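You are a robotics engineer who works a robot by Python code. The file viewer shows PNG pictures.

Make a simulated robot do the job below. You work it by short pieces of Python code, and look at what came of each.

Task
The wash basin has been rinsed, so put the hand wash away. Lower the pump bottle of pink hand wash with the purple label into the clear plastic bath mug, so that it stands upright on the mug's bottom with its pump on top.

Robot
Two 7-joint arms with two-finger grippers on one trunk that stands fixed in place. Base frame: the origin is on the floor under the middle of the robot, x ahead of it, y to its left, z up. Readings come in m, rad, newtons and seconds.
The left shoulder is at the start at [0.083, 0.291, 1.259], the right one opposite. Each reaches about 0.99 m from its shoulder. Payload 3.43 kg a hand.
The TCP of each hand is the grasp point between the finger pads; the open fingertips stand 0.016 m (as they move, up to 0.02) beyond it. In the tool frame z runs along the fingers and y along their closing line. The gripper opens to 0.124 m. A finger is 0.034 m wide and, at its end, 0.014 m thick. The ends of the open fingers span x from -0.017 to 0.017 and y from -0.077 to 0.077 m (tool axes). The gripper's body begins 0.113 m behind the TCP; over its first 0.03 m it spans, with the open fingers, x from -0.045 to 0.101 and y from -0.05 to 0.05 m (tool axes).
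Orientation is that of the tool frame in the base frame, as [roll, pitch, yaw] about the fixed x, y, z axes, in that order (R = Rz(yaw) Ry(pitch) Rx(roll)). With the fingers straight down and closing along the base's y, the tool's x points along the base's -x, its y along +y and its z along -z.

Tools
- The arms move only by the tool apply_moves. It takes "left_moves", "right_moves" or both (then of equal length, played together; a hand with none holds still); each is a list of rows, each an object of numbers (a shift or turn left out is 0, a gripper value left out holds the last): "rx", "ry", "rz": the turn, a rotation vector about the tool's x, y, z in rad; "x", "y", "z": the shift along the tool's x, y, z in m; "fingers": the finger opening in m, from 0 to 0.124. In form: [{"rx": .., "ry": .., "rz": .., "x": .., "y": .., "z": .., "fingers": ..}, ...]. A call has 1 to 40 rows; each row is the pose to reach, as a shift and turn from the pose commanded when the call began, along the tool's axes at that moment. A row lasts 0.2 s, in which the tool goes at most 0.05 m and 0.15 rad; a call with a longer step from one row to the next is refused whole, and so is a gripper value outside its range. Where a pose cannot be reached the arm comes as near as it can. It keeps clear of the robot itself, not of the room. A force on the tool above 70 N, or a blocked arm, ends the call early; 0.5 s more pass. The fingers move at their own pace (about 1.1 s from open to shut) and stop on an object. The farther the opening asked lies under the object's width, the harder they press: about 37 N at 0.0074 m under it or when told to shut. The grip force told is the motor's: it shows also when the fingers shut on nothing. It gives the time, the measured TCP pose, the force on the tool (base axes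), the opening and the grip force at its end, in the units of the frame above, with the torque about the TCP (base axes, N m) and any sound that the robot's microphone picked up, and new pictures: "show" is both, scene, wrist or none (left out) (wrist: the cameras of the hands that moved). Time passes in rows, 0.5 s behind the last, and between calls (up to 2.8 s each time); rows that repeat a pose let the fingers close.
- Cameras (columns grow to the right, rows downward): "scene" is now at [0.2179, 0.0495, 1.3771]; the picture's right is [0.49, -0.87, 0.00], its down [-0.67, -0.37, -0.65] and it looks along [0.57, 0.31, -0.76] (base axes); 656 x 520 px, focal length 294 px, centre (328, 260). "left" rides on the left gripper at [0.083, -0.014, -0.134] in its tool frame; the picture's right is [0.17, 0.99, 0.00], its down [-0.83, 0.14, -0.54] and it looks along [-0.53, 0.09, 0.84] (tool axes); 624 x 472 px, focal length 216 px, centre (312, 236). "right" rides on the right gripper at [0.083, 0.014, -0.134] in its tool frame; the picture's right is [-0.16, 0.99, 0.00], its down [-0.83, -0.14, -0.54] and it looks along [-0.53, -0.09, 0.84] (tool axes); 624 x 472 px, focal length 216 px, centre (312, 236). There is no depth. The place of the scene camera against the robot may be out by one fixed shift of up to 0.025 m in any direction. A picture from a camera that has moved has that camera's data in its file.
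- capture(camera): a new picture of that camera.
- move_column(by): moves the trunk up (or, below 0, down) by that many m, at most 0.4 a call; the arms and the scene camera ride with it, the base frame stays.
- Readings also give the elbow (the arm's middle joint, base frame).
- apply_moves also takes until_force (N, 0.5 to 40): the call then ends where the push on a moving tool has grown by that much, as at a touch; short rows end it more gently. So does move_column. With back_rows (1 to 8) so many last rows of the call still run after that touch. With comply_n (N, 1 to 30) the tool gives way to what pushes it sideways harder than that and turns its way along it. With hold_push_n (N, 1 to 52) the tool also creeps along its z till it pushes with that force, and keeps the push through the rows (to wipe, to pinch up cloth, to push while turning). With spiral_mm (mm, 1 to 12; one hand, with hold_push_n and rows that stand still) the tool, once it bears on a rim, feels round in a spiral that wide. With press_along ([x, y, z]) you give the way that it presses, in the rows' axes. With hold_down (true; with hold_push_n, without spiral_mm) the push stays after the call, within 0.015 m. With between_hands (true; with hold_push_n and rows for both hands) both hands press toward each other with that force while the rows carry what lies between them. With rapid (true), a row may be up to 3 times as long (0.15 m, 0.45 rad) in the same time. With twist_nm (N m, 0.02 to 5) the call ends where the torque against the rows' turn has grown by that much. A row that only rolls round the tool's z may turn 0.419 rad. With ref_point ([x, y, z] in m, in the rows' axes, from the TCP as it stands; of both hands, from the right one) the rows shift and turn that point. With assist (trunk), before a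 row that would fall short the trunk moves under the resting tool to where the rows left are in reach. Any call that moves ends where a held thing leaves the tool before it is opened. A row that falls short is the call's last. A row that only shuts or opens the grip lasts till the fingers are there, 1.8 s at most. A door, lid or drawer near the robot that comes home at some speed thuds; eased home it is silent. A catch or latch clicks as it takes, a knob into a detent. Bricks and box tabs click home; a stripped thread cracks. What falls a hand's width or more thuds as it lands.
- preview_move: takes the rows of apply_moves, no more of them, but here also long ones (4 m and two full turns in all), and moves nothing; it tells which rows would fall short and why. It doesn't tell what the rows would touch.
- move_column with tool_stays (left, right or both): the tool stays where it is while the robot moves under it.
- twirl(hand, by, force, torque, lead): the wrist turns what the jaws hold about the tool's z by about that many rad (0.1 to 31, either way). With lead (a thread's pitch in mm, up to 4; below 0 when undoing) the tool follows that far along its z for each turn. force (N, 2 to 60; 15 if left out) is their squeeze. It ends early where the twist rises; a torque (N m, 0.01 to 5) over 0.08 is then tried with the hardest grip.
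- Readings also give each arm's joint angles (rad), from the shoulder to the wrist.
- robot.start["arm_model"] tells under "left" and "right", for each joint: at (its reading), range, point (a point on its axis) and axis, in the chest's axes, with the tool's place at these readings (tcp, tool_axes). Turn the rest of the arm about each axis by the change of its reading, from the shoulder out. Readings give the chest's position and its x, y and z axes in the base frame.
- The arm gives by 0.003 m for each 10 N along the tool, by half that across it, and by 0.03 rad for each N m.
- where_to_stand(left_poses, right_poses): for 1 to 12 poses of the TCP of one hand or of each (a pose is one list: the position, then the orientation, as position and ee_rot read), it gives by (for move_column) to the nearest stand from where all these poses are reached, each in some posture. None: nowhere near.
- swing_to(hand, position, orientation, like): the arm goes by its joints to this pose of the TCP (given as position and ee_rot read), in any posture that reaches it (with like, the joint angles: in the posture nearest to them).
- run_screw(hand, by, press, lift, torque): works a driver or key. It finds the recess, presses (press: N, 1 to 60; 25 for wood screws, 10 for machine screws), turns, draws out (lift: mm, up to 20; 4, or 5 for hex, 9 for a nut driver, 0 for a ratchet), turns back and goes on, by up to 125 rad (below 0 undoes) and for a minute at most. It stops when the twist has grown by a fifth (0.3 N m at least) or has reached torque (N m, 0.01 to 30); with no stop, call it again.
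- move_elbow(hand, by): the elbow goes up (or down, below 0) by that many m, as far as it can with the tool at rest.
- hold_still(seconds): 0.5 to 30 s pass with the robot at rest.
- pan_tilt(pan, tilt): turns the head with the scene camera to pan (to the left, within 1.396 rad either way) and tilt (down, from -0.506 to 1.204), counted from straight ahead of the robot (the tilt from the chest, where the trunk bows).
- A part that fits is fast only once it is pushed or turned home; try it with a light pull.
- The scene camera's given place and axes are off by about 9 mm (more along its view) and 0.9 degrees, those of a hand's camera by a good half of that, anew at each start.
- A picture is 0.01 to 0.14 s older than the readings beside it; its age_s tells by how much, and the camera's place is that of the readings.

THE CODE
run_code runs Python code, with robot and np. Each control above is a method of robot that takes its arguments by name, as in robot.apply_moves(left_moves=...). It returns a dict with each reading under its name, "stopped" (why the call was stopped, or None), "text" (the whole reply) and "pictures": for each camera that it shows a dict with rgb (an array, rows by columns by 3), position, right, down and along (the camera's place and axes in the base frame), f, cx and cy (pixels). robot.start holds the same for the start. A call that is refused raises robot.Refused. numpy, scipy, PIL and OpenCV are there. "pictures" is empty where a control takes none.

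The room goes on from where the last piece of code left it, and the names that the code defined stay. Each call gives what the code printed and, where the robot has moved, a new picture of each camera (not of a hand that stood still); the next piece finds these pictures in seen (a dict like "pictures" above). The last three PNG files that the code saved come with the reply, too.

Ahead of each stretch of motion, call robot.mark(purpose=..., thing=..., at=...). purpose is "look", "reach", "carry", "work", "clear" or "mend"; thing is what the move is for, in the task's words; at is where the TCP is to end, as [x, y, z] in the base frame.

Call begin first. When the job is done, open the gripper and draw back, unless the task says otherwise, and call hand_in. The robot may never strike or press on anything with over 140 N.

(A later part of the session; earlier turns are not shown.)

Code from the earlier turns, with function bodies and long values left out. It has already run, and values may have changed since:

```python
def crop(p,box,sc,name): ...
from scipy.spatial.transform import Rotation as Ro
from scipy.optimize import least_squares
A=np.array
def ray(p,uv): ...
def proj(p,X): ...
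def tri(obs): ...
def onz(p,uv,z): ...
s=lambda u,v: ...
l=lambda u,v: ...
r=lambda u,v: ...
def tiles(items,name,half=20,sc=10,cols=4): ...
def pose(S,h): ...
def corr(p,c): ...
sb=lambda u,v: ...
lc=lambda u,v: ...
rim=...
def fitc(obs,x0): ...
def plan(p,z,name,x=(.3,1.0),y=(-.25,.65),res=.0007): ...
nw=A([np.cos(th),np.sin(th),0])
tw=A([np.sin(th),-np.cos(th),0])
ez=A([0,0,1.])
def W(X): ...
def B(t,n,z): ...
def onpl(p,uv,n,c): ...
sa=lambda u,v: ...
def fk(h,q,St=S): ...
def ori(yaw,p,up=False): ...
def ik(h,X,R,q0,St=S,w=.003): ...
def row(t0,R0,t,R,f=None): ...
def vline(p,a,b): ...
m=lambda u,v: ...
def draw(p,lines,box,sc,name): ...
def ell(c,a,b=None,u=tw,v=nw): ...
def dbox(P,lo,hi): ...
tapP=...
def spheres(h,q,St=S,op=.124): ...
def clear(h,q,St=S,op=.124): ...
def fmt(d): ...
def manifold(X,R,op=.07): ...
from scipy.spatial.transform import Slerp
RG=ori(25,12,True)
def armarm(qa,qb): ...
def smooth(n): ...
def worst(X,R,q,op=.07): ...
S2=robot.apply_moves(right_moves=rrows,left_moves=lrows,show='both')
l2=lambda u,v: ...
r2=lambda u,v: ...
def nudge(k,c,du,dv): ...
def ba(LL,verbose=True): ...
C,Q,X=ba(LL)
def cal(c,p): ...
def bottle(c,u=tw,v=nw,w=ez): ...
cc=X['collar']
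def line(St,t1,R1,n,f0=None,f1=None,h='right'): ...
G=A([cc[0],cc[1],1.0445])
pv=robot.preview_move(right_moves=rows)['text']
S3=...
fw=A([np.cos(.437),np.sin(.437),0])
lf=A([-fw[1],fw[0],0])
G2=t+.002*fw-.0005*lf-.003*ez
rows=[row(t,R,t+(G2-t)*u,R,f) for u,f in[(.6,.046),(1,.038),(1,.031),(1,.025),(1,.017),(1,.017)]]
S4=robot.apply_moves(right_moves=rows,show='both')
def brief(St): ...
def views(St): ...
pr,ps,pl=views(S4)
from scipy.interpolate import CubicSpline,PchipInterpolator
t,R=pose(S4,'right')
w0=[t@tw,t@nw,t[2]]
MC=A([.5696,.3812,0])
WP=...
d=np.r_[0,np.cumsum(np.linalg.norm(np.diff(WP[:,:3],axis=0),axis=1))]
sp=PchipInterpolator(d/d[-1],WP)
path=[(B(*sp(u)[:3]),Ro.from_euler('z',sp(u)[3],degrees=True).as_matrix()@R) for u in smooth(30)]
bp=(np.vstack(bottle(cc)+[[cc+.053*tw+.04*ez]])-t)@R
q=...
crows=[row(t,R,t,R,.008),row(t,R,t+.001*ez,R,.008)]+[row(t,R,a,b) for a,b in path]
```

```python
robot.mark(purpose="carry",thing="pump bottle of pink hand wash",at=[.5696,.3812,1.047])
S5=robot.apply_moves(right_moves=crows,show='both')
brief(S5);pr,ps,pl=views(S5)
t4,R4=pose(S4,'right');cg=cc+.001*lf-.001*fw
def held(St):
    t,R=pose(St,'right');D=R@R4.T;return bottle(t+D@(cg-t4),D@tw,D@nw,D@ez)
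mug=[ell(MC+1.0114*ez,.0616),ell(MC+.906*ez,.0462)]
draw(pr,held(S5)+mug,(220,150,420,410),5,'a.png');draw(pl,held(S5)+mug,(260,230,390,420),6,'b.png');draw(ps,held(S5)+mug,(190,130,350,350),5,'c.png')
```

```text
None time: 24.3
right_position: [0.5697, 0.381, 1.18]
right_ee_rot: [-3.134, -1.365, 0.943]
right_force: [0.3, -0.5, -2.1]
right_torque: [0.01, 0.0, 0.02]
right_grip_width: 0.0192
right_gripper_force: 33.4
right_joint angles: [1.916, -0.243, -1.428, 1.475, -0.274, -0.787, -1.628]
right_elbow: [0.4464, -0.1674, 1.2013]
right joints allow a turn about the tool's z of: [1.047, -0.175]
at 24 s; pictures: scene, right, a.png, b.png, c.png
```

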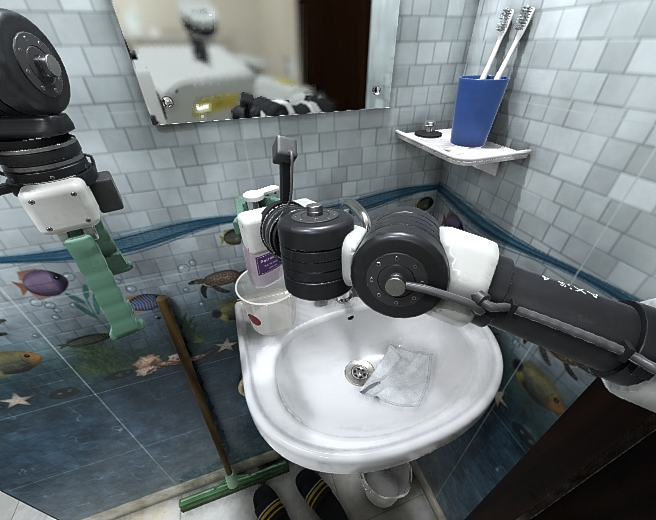

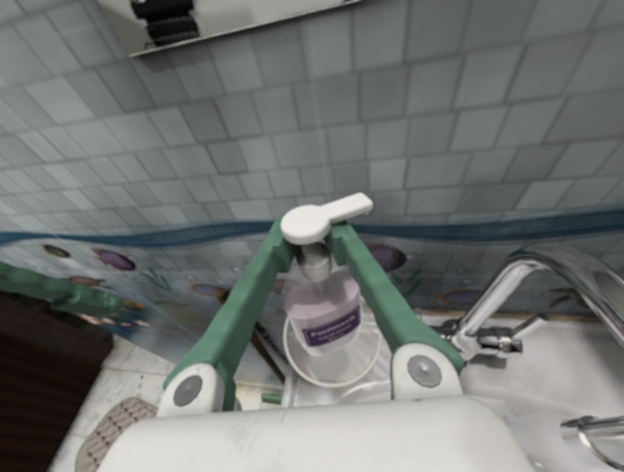

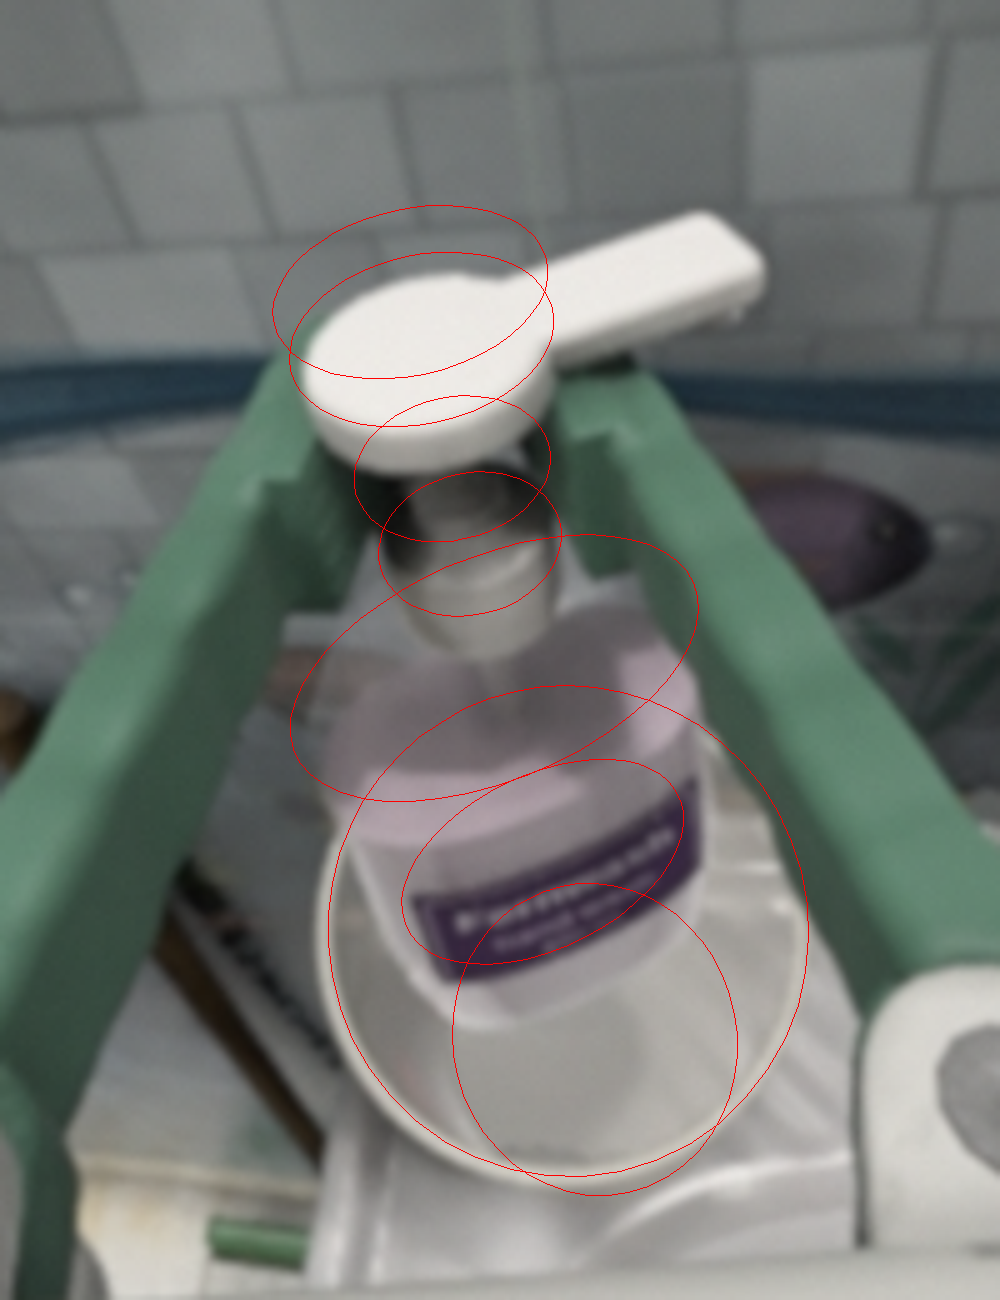

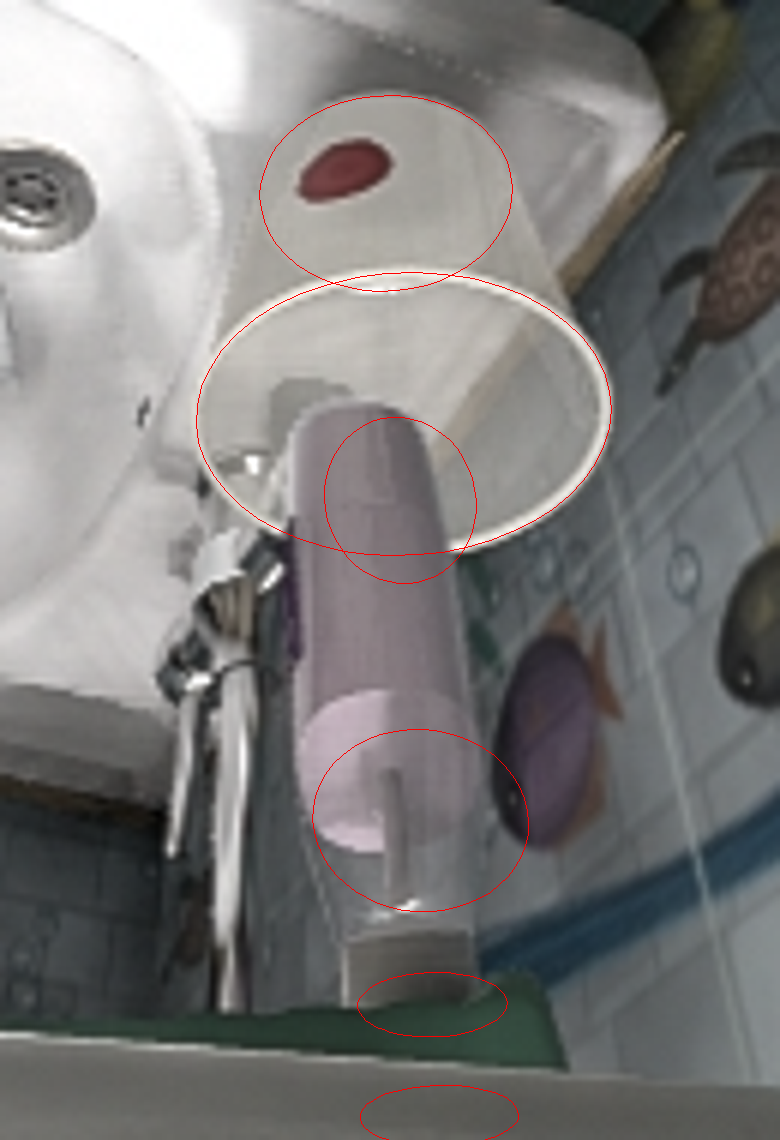

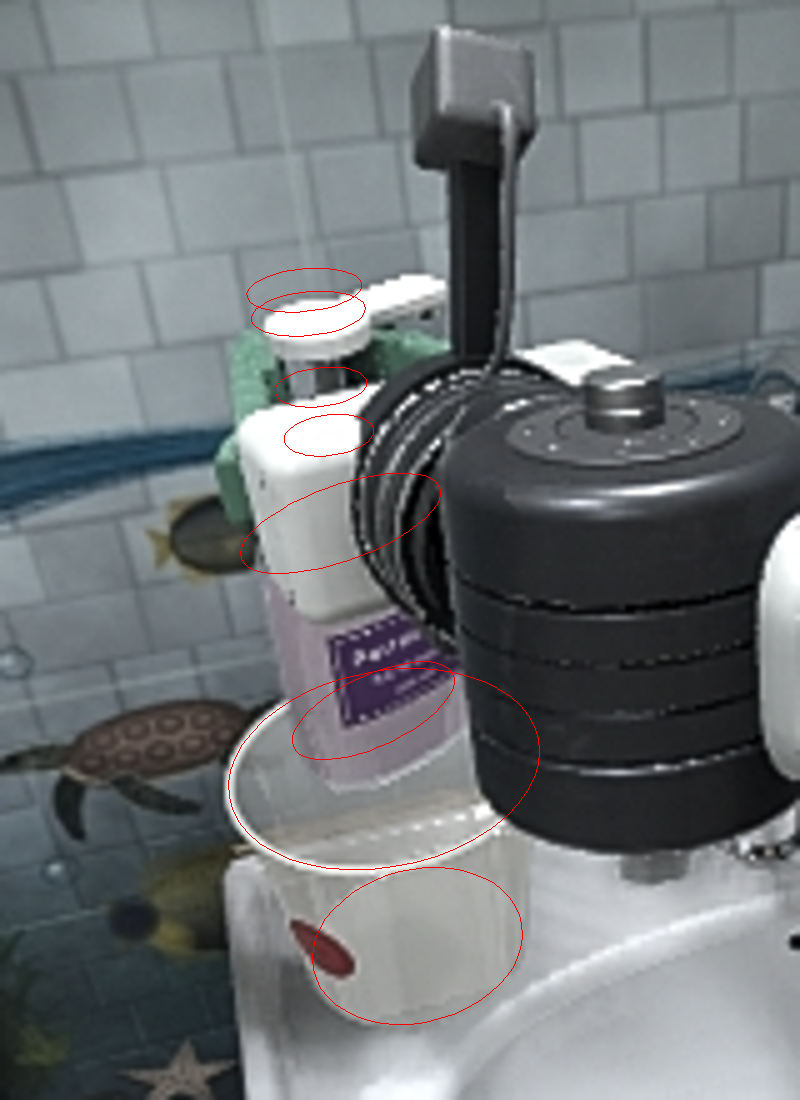

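```python
p3=cal('right',S3['pictures']['right'])
o3=lambda u,v:(p3,(240+u/5,150+v/5));o2=lambda u,v:(Q['r2'],(270+u/8,130+v/8));o0=lambda u,v:(Q['scene'],(400+u/10,130+v/10));ol=lambda u,v:(Q['l2'],(245+u/12,325+v/12))
lab={}
for k,o in dict(TL=[o3(318,833),o2(258,870),o0(243,640),ol(278,425)],BL=[o3(350,913),o2(293,1012),o0(210,768),ol(300,265)],TR=[o3(598,708),o2(565,755)],BR=[o3(600,795),o2(572,895)],head=[o3(328,282),o2(266,214),o0(452,140)],noz=[o3(607,128),o2(542,92)]).items():
    x,e=tri(o);lab[k]=x-cc;print(k,W(x-cc),e)
nr=lambda u,v:(pr,(220+u/5,150+v/5));nl=lambda u,v:(pl,(260+u/6,230+v/6));ns=lambda u,v:(ps,(190+u/5,130+v/5))
obs=[(lab['TL'],nr(412,895)),(lab['BL'],nr(445,982)),(lab['TR'],nr(695,778)),(lab['BR'],nr(700,868)),(lab['head'],nr(427,350)),(lab['noz'],nr(705,210)),(lab['TL'],ns(330,637)),(lab['BL'],ns(342,727)),(lab['head'],ns(315,318)),(-.009*ez,nl(408,963)),(-.043*ez,nl(388,768)),(-.128*ez,nl(362,482))]
t5,R5=pose(S5,'right');D0=R5@R4.T
def f(x):
    D=Ro.from_rotvec(x[3:]).as_matrix()@D0
    return np.concatenate([proj(p,x[:3]+D@m)-uv for m,(p,uv) in obs])
o=least_squares(f,np.r_[t5-.02*ez,0,0,0]);D=Ro.from_rotvec(o.x[3:]).as_matrix()@D0;cb=o.x[:3]
print(o.fun.round(1),'collar',W(cb),'bottom',W(cb-.13*D@ez),'rot',np.degrees(W(o.x[3:])),'tcp',W(t5))
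bl=bottle(cb,D@tw,D@nw,D@ez)
Q['r5']=pr;rim['r5']=[nr(*a)[1] for a in[(318,920),(335,1020),(400,1115),(480,1165),(570,1183),(680,1155),(770,1060),(803,940)]]
print(fitc(rim,[.55,.37,1.02,.06]))
print(least_squares(lambda x:[np.linalg.norm(onz(pr,uv,1.0114)[:2]-x[:2])-x[2] for uv in rim['r5']],[.57,.38,.06]).x)
draw(pr,bl+mug,(220,150,420,410),5,'a.png');draw(pl,bl+mug,(260,230,390,420),6,'b.png');draw(ps,bl+mug,(190,130,350,350),5,'c.png')
```

```text
TL [-0.0285 -0.0151 -0.0606] [[0.2, -0.3], [-0.1, -0.0], [-0.1, -0.1], [-0.1, -0.1]]
BL [-0.0289 -0.0163 -0.096 ] [[0.2, 0.3], [-0.0, -0.8], [-0.2, 0.1], [-0.1, -0.1]]
TR [ 0.0304 -0.016  -0.0629] [[0.5, -0.1], [-0.4, 0.1]]
BR [ 0.0302 -0.0154 -0.1   ] [[-0.1, 0.0], [0.0, -0.0]]
head [0.0005 0.0013 0.0424] [[0.4, 0.3], [-0.1, -0.2], [-0.1, -0.0]]
noz [0.0535 0.0186 0.0381] [[-0.2, 0.1], [0.1, -0.1]]
[-0.1  0.4 -0.2  0.2  1.  -0.2  0.1 -0.3  0.2  0.   0.5 -1.8 -1.5  1.1
 -0.3 -0.  -0.5  0.6 -0.6 -2.2  0.1  2.1 -0.3 -1.7] collar [0.1463 0.6622 1.159 ] bottom [0.1466 0.6558 1.0292] rot [-2.87624813 -0.59587611 -1.31207335] tcp [0.1451 0.6698 1.18  ]
(array([0.56879012, 0.38106568, 1.01187662, 0.0616584 ]), np.float64(0.0023109569027303933))
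[0.56803954 0.38199139 0.06213861]
at 24 s; pictures: a.png, b.png, c.png
```

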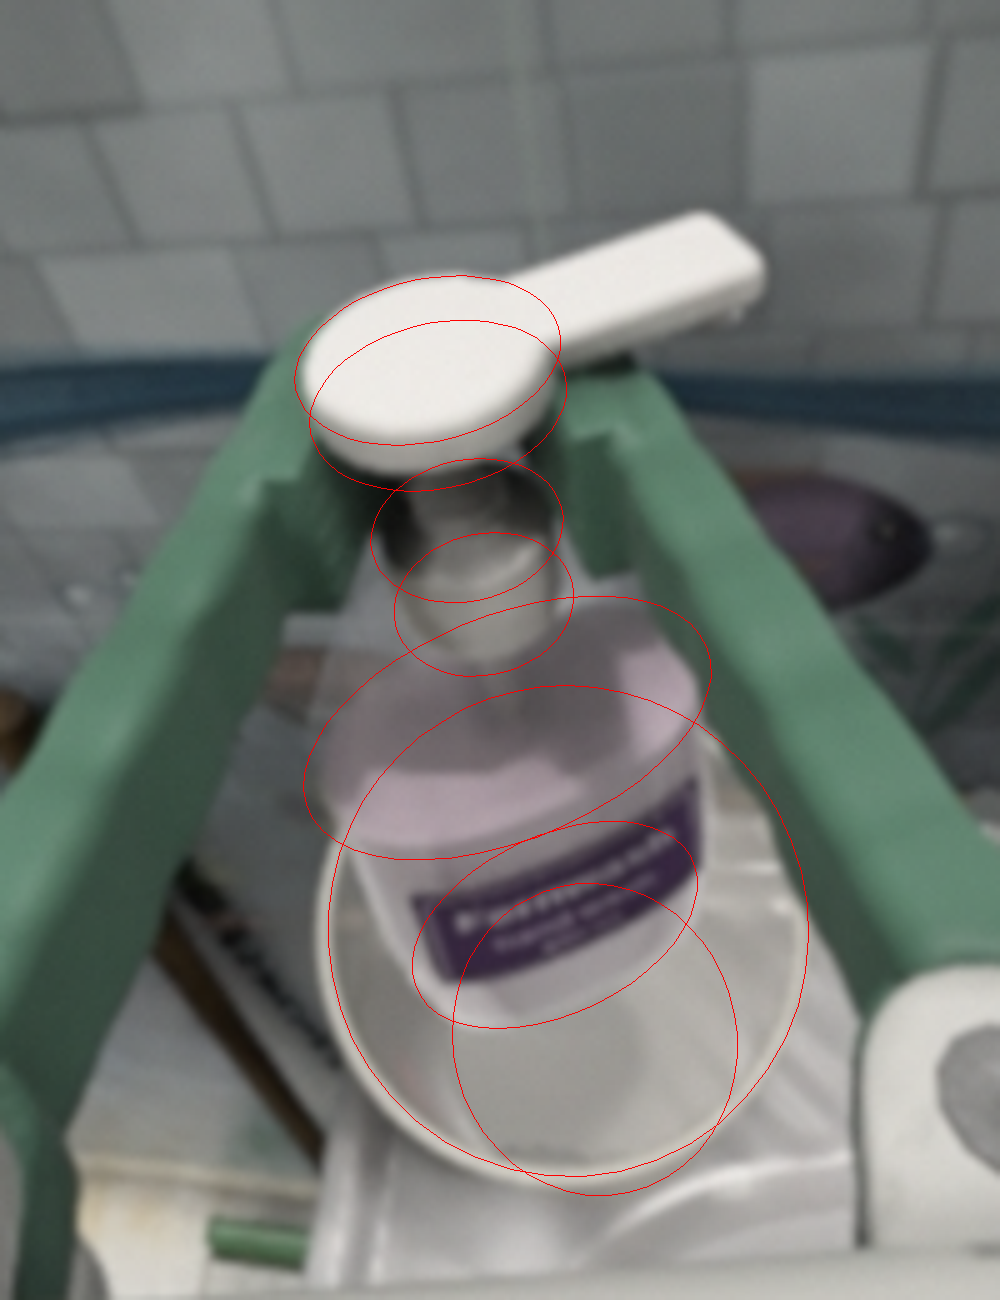

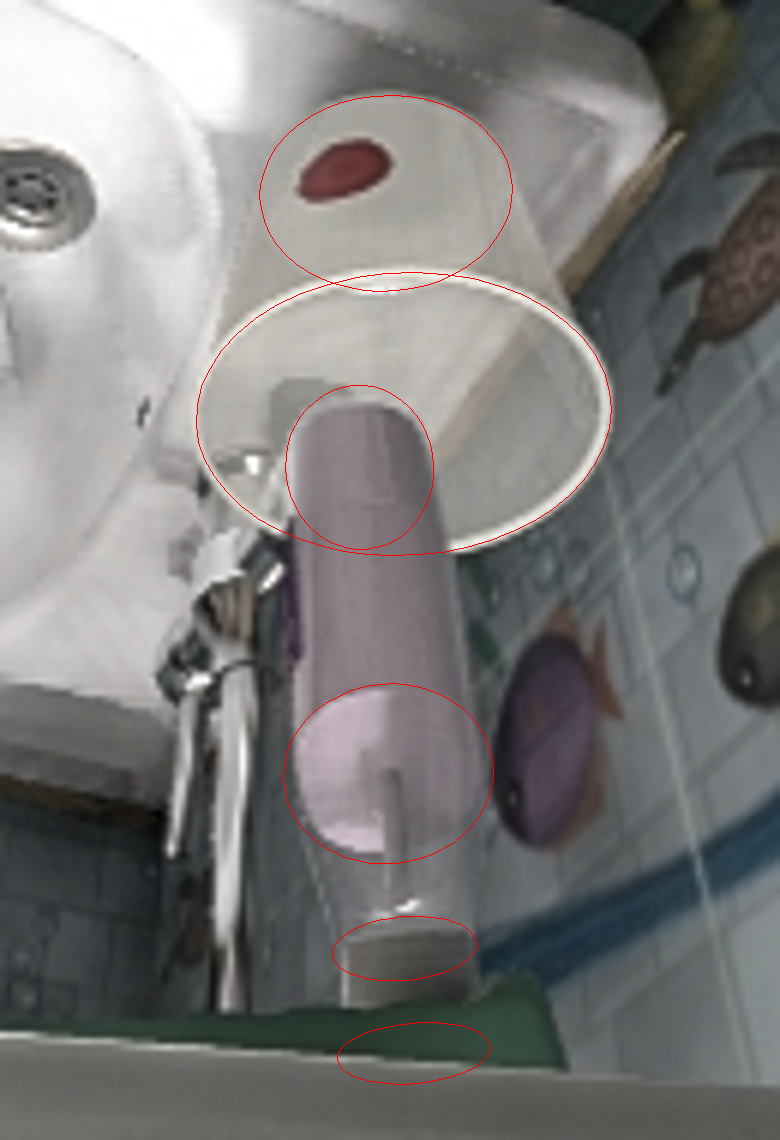

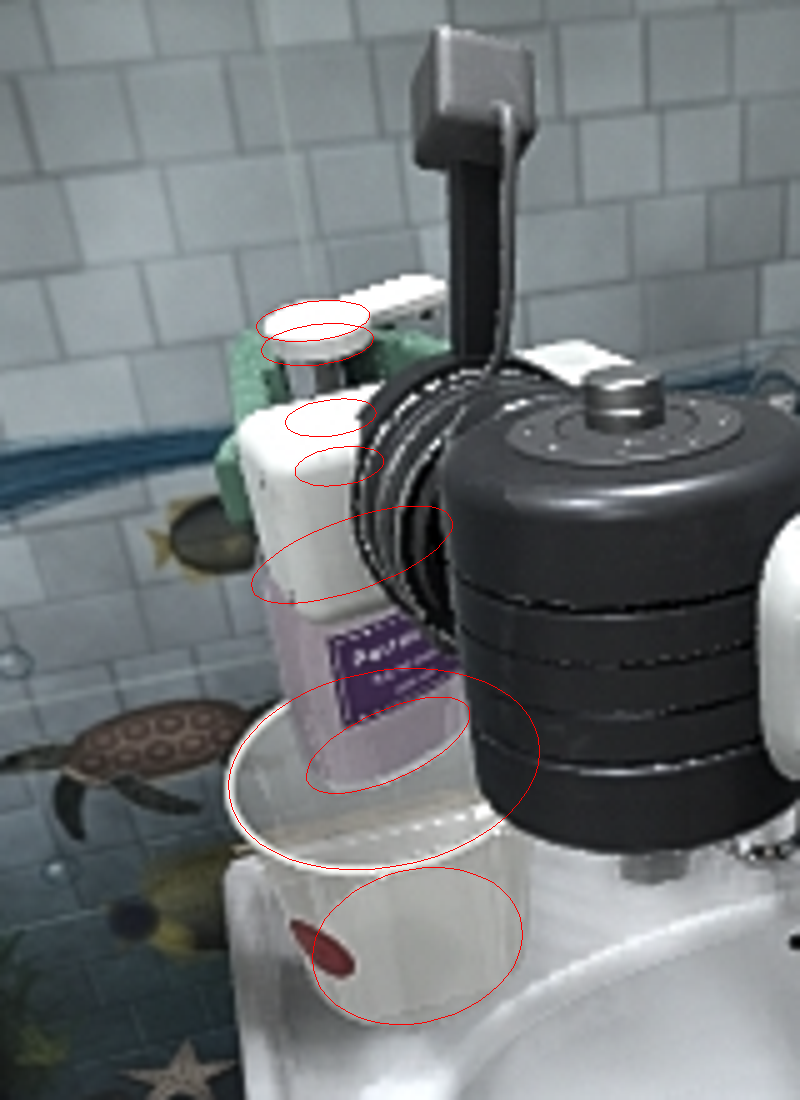

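```python
MC=A([.5688,.3813,0])
ax=np.cross(D@ez,ez);Dc=Ro.from_rotvec(ax*.95).as_matrix();R6=Dc@R5
foot=cb-.129*D@ez
t6=MC+.918*ez-Dc@(foot-t5);print(W(t6))
sl=Slerp([0,1],Ro.from_matrix([R5,R6]));rows=[]
for u in smooth(11):
    v=1-(1-min(u/.6,1))**2;p=t5+(t6-t5)*[v,v,u];rows.append(row(t5,R5,p,sl(v).as_matrix()))
q,_=ik('right',t6-.015*ez,R6,A(S5['right_joint angles']),S5);print(q.round(2),fmt(clear('right',q,S5,.03)),[W(x) for x in fk('right',q,S5)[2][3:6]])
pv=robot.preview_move(right_moves=rows)['text'];print(pv)
if 'every row' in pv:
    robot.mark(purpose="carry",thing="pump bottle of pink hand wash",at=(t6-.011*ez).round(4).tolist())
    S6=robot.apply_moves(right_moves=rows,show='both');brief(S6);pr,ps,pl=views(S6)
    def held(St):
        t,R=pose(St,'right');E=R@R5.T;return bottle(t+E@(cb-t5),E@D@tw,E@D@nw,E@D@ez)
    draw(pr,held(S6)+mug,(220,150,420,410),5,'a.png');draw(pl,held(S6)+mug,(270,225,390,365),7,'b.png');draw(ps,held(S6)+mug,(210,225,340,355),7,'c.png')
```

```text
[0.1431 0.6764 1.0683]
[ 1.79 -0.26 -1.76  1.35  0.18 -0.68 -1.78] frame0.072 rwall0.133 door0.190 back0.046 shelf0.236 tap0.063 [array([0.4203, 0.1817, 1.146 ]), array([0.2367, 0.3817, 1.0918]), array([0.1786, 0.437 , 1.0922])]
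every row is in reach
None time: 27.0
right_position: [0.5739, 0.3865, 1.0676]
right_ee_rot: [3.126, -1.414, 0.965]
right_force: [-0.1, 0.5, -1.9]
right_torque: [0.0, 0.02, -0.01]
right_grip_width: 0.0192
right_gripper_force: 33.5
right_joint angles: [1.723, -0.244, -1.651, 1.37, 0.143, -0.681, -1.901]
right_elbow: [0.4237, -0.1678, 1.1293]
right joints allow a turn about the tool's z of: [0.873, -0.175]
at 27 s; pictures: scene, right, a.png, b.png, c.png
```

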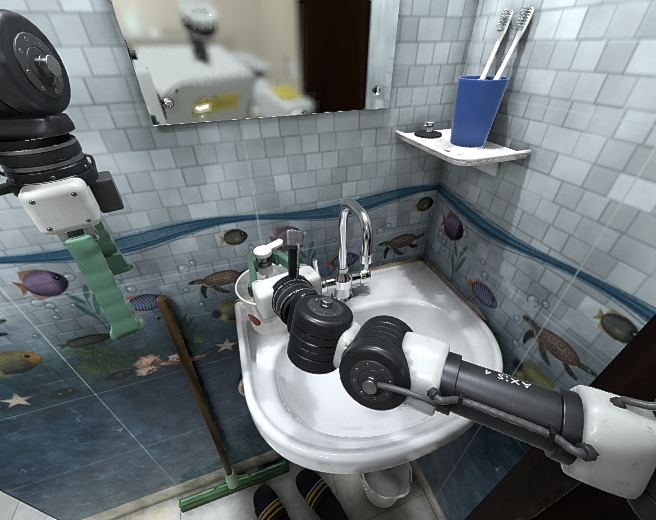

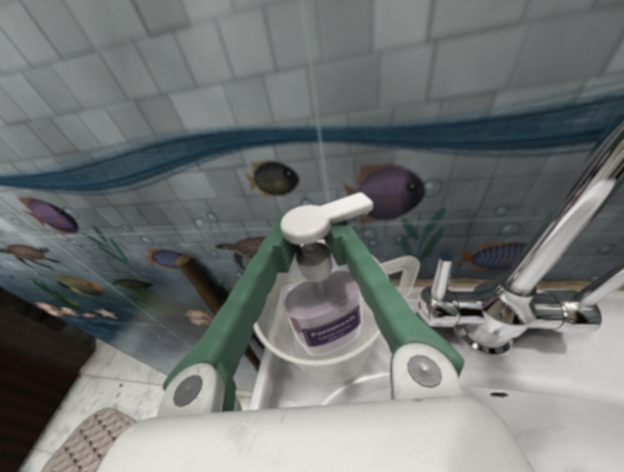

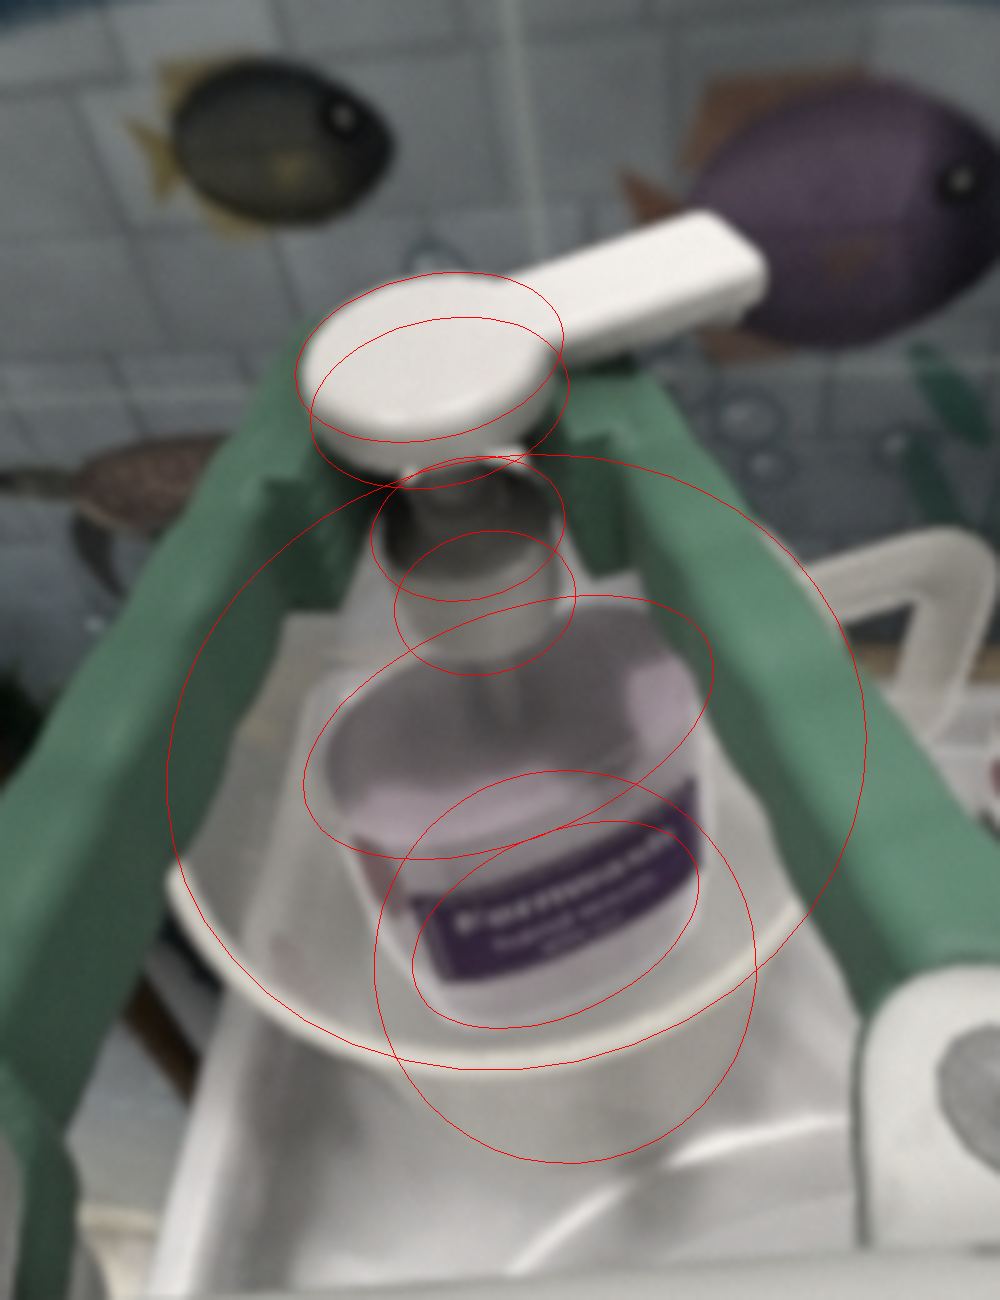

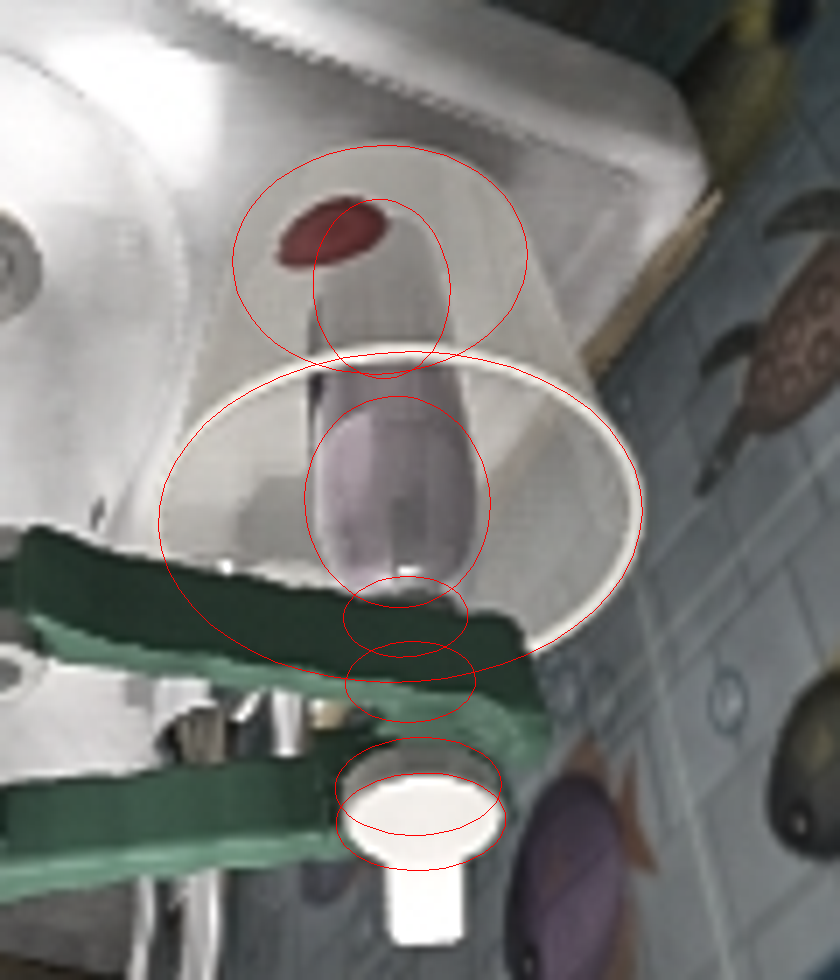

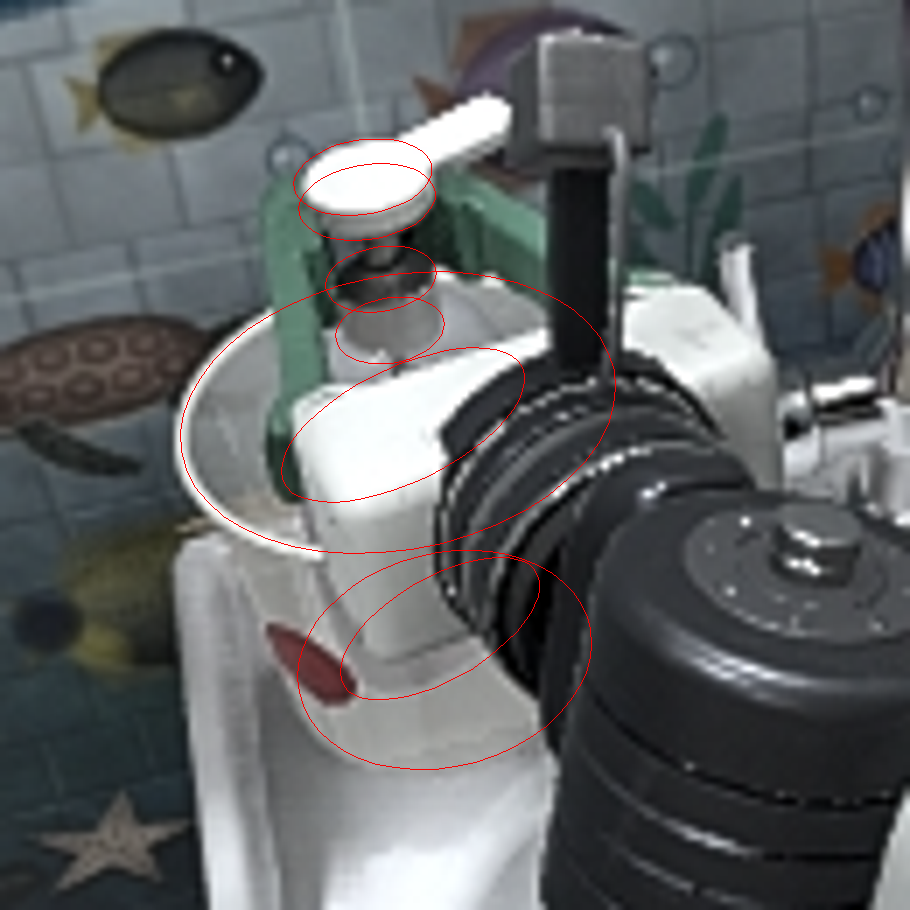

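```python
t,R=pose(S6,'right')
rows=[row(t,R,t-d*ez,R) for d in[.003,.006,.008,.010,.0115,.013,.0145,.016,.0175,.019,.0205]]
robot.mark(purpose="carry",thing="pump bottle of pink hand wash",at=(t-.012*ez).round(4).tolist())
S7=robot.apply_moves(right_moves=rows,until_force=2.0,show='both');brief(S7);pr,ps,pl=views(S7)
draw(pr,held(S7)+mug,(220,150,420,410),5,'a.png');draw(pl,held(S7)+mug,(270,225,390,365),7,'b.png');draw(ps,held(S7)+mug,(210,225,340,355),7,'c.png')
```

```text
stopped in row 5 (right hand): the force on the tool changed by as much as was asked; the commanded pose now lies on the row's line, as far along as the tool got time: 28.6
right_position: [0.5741, 0.3853, 1.0603]
right_ee_rot: [3.125, -1.413, 0.969]
right_force: [-0.3, -0.4, 0.5]
right_torque: [0.04, -0.02, -0.02]
right_grip_width: 0.0192
right_gripper_force: 33.8
right_joint angles: [1.716, -0.25, -1.663, 1.356, 0.161, -0.67, -1.904]
right_elbow: [0.4207, -0.1658, 1.1246]
right joints allow a turn about the tool's z of: [0.873, -0.175]
stopped in row 5 (right hand): the force on the tool changed by as much as was asked; the commanded pose now lies on the row's line, as far along as the tool got
at 29 s; pictures: scene, right, a.png, b.png, c.png
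```

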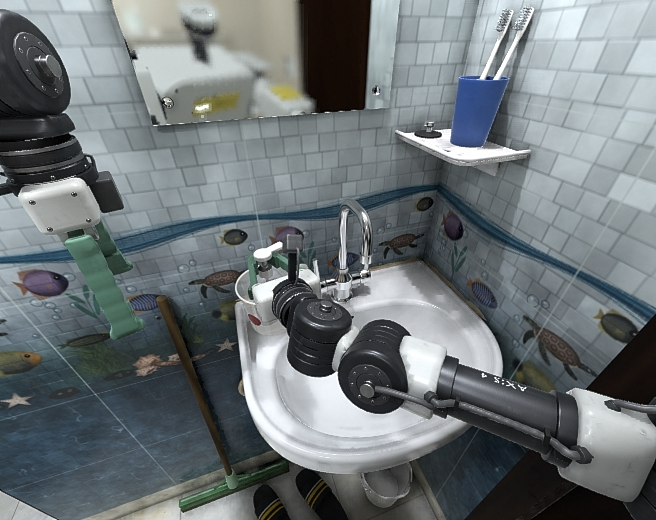

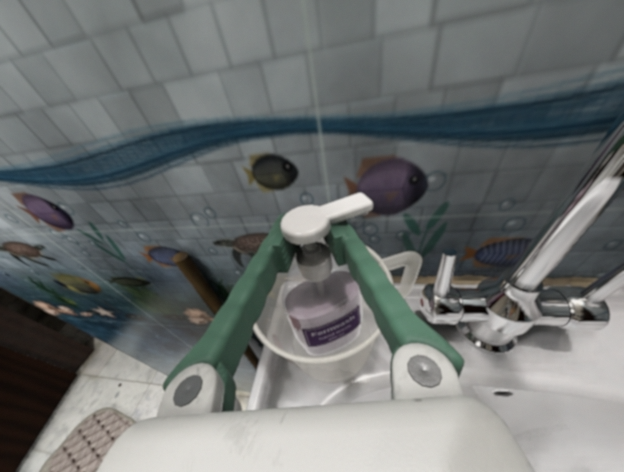

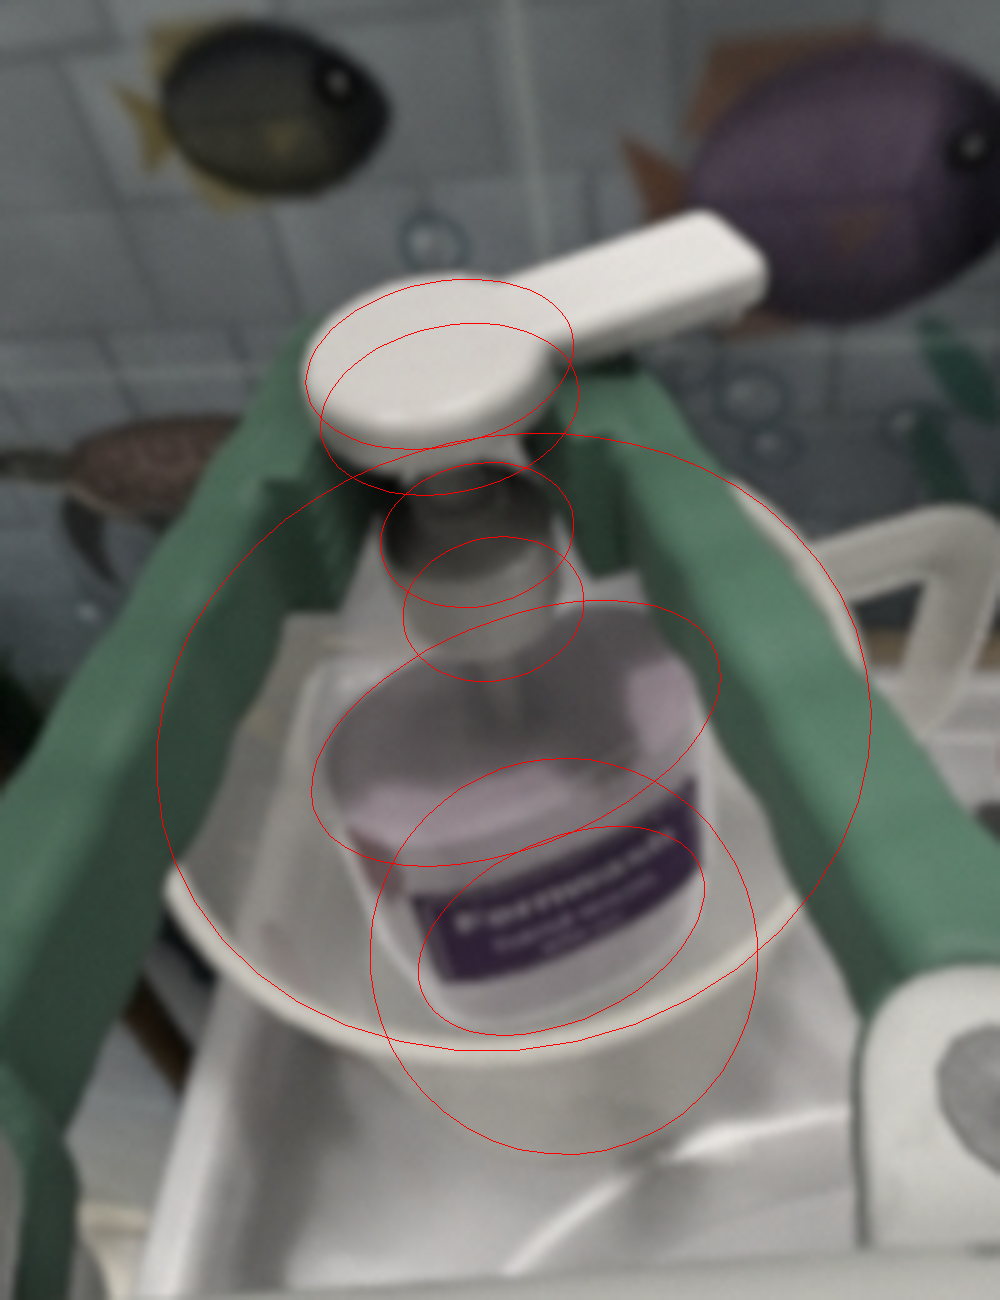

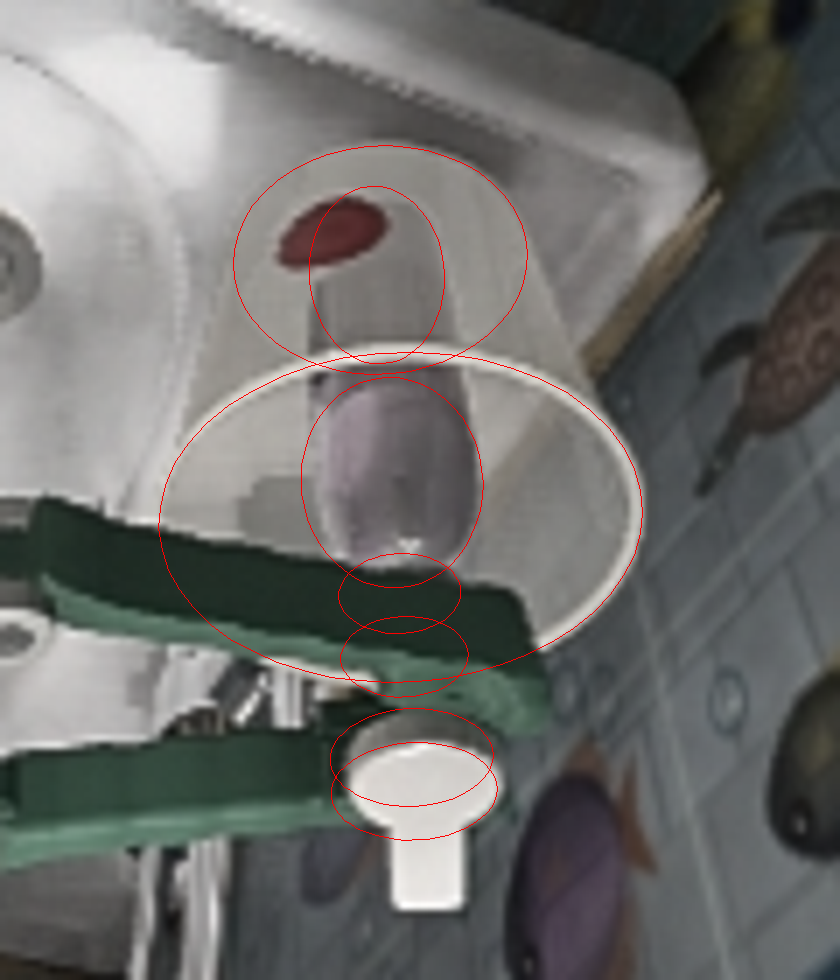

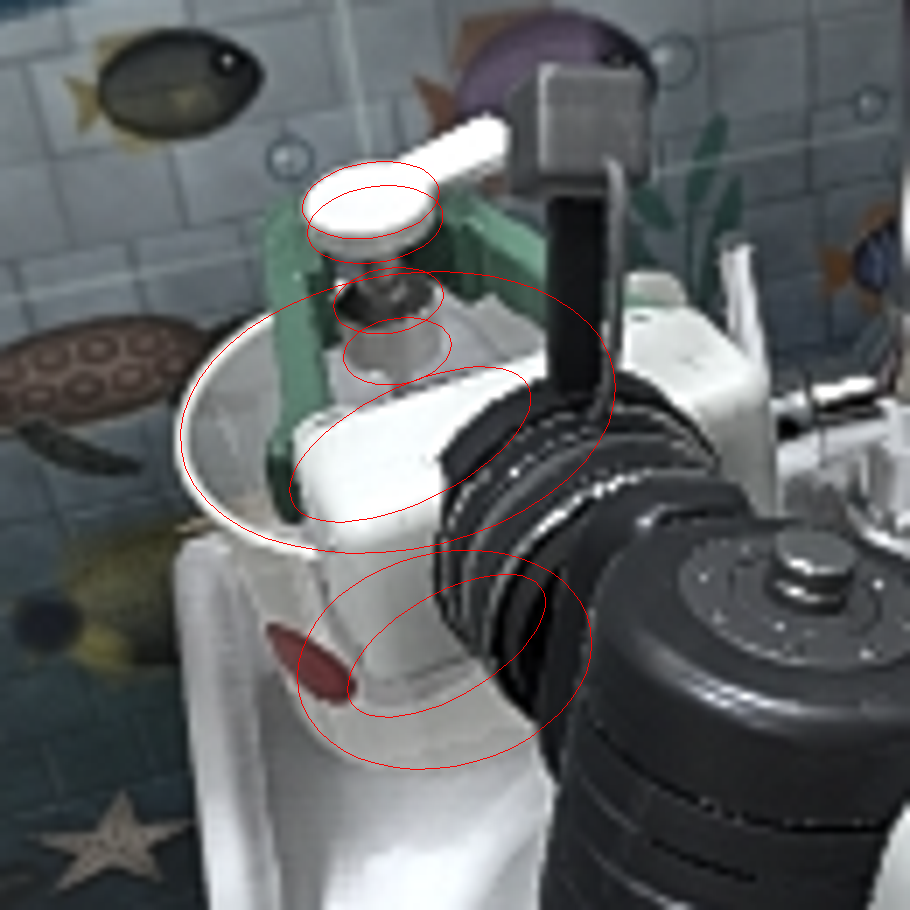

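```python
t,R=pose(S7,'right');bk=-R[:,2]*[1,1,0];bk/=np.linalg.norm(bk)
rows=[row(t,R,t,R,.03),row(t,R,t-.004*ez,R,.04),row(t,R,t-.004*ez,R,.048)]
for u in smooth(11):
    v=np.clip((u-.3)/.7,0,1);pe=t-.004*ez+.17*u*bk+.05*v**1.5*ez
    rows.append(row(t,R,pe,R,.048+.042*v))
q,_=ik('right',pe,R,A(S7['right_joint angles']),S7);print(fmt(clear('right',q,S7,.09)))
pv=robot.preview_move(right_moves=rows)['text'];print(pv)
if 'every row' in pv:
    robot.mark(purpose="clear",thing="pump bottle of pink hand wash",at=pe.round(4).tolist())
    S8=robot.apply_moves(right_moves=rows,show='both');brief(S8);pr,ps,pl=views(S8)
    up=bottle(MC+1.037*ez,(D0@tw),(D0@nw))
    crop(pr,(220,130,420,360),5,'a.png');draw(pl,up+mug,(270,225,390,365),7,'b.png');draw(ps,up+mug,(210,225,340,355),7,'c.png')
```

```text
frame0.055 rwall0.135 door0.090 back0.210 shelf0.236 tap0.085
every row is in reach
None time: 32.4
right_position: [0.475, 0.2488, 1.1056]
right_ee_rot: [3.13, -1.409, 0.963]
right_force: [0.2, -0.5, 0.4]
right_torque: [0.0, 0.03, -0.01]
right_grip_width: 0.0904
right_gripper_force: 0.0
right_joint angles: [1.761, 0.061, -1.714, 2.046, 0.307, -1.035, -2.028]
right_elbow: [0.4484, -0.2809, 1.1296]
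right joints allow a turn about the tool's z of: [1.92, -1.047]
at 32 s; pictures: scene, right, a.png, b.png, c.png
```

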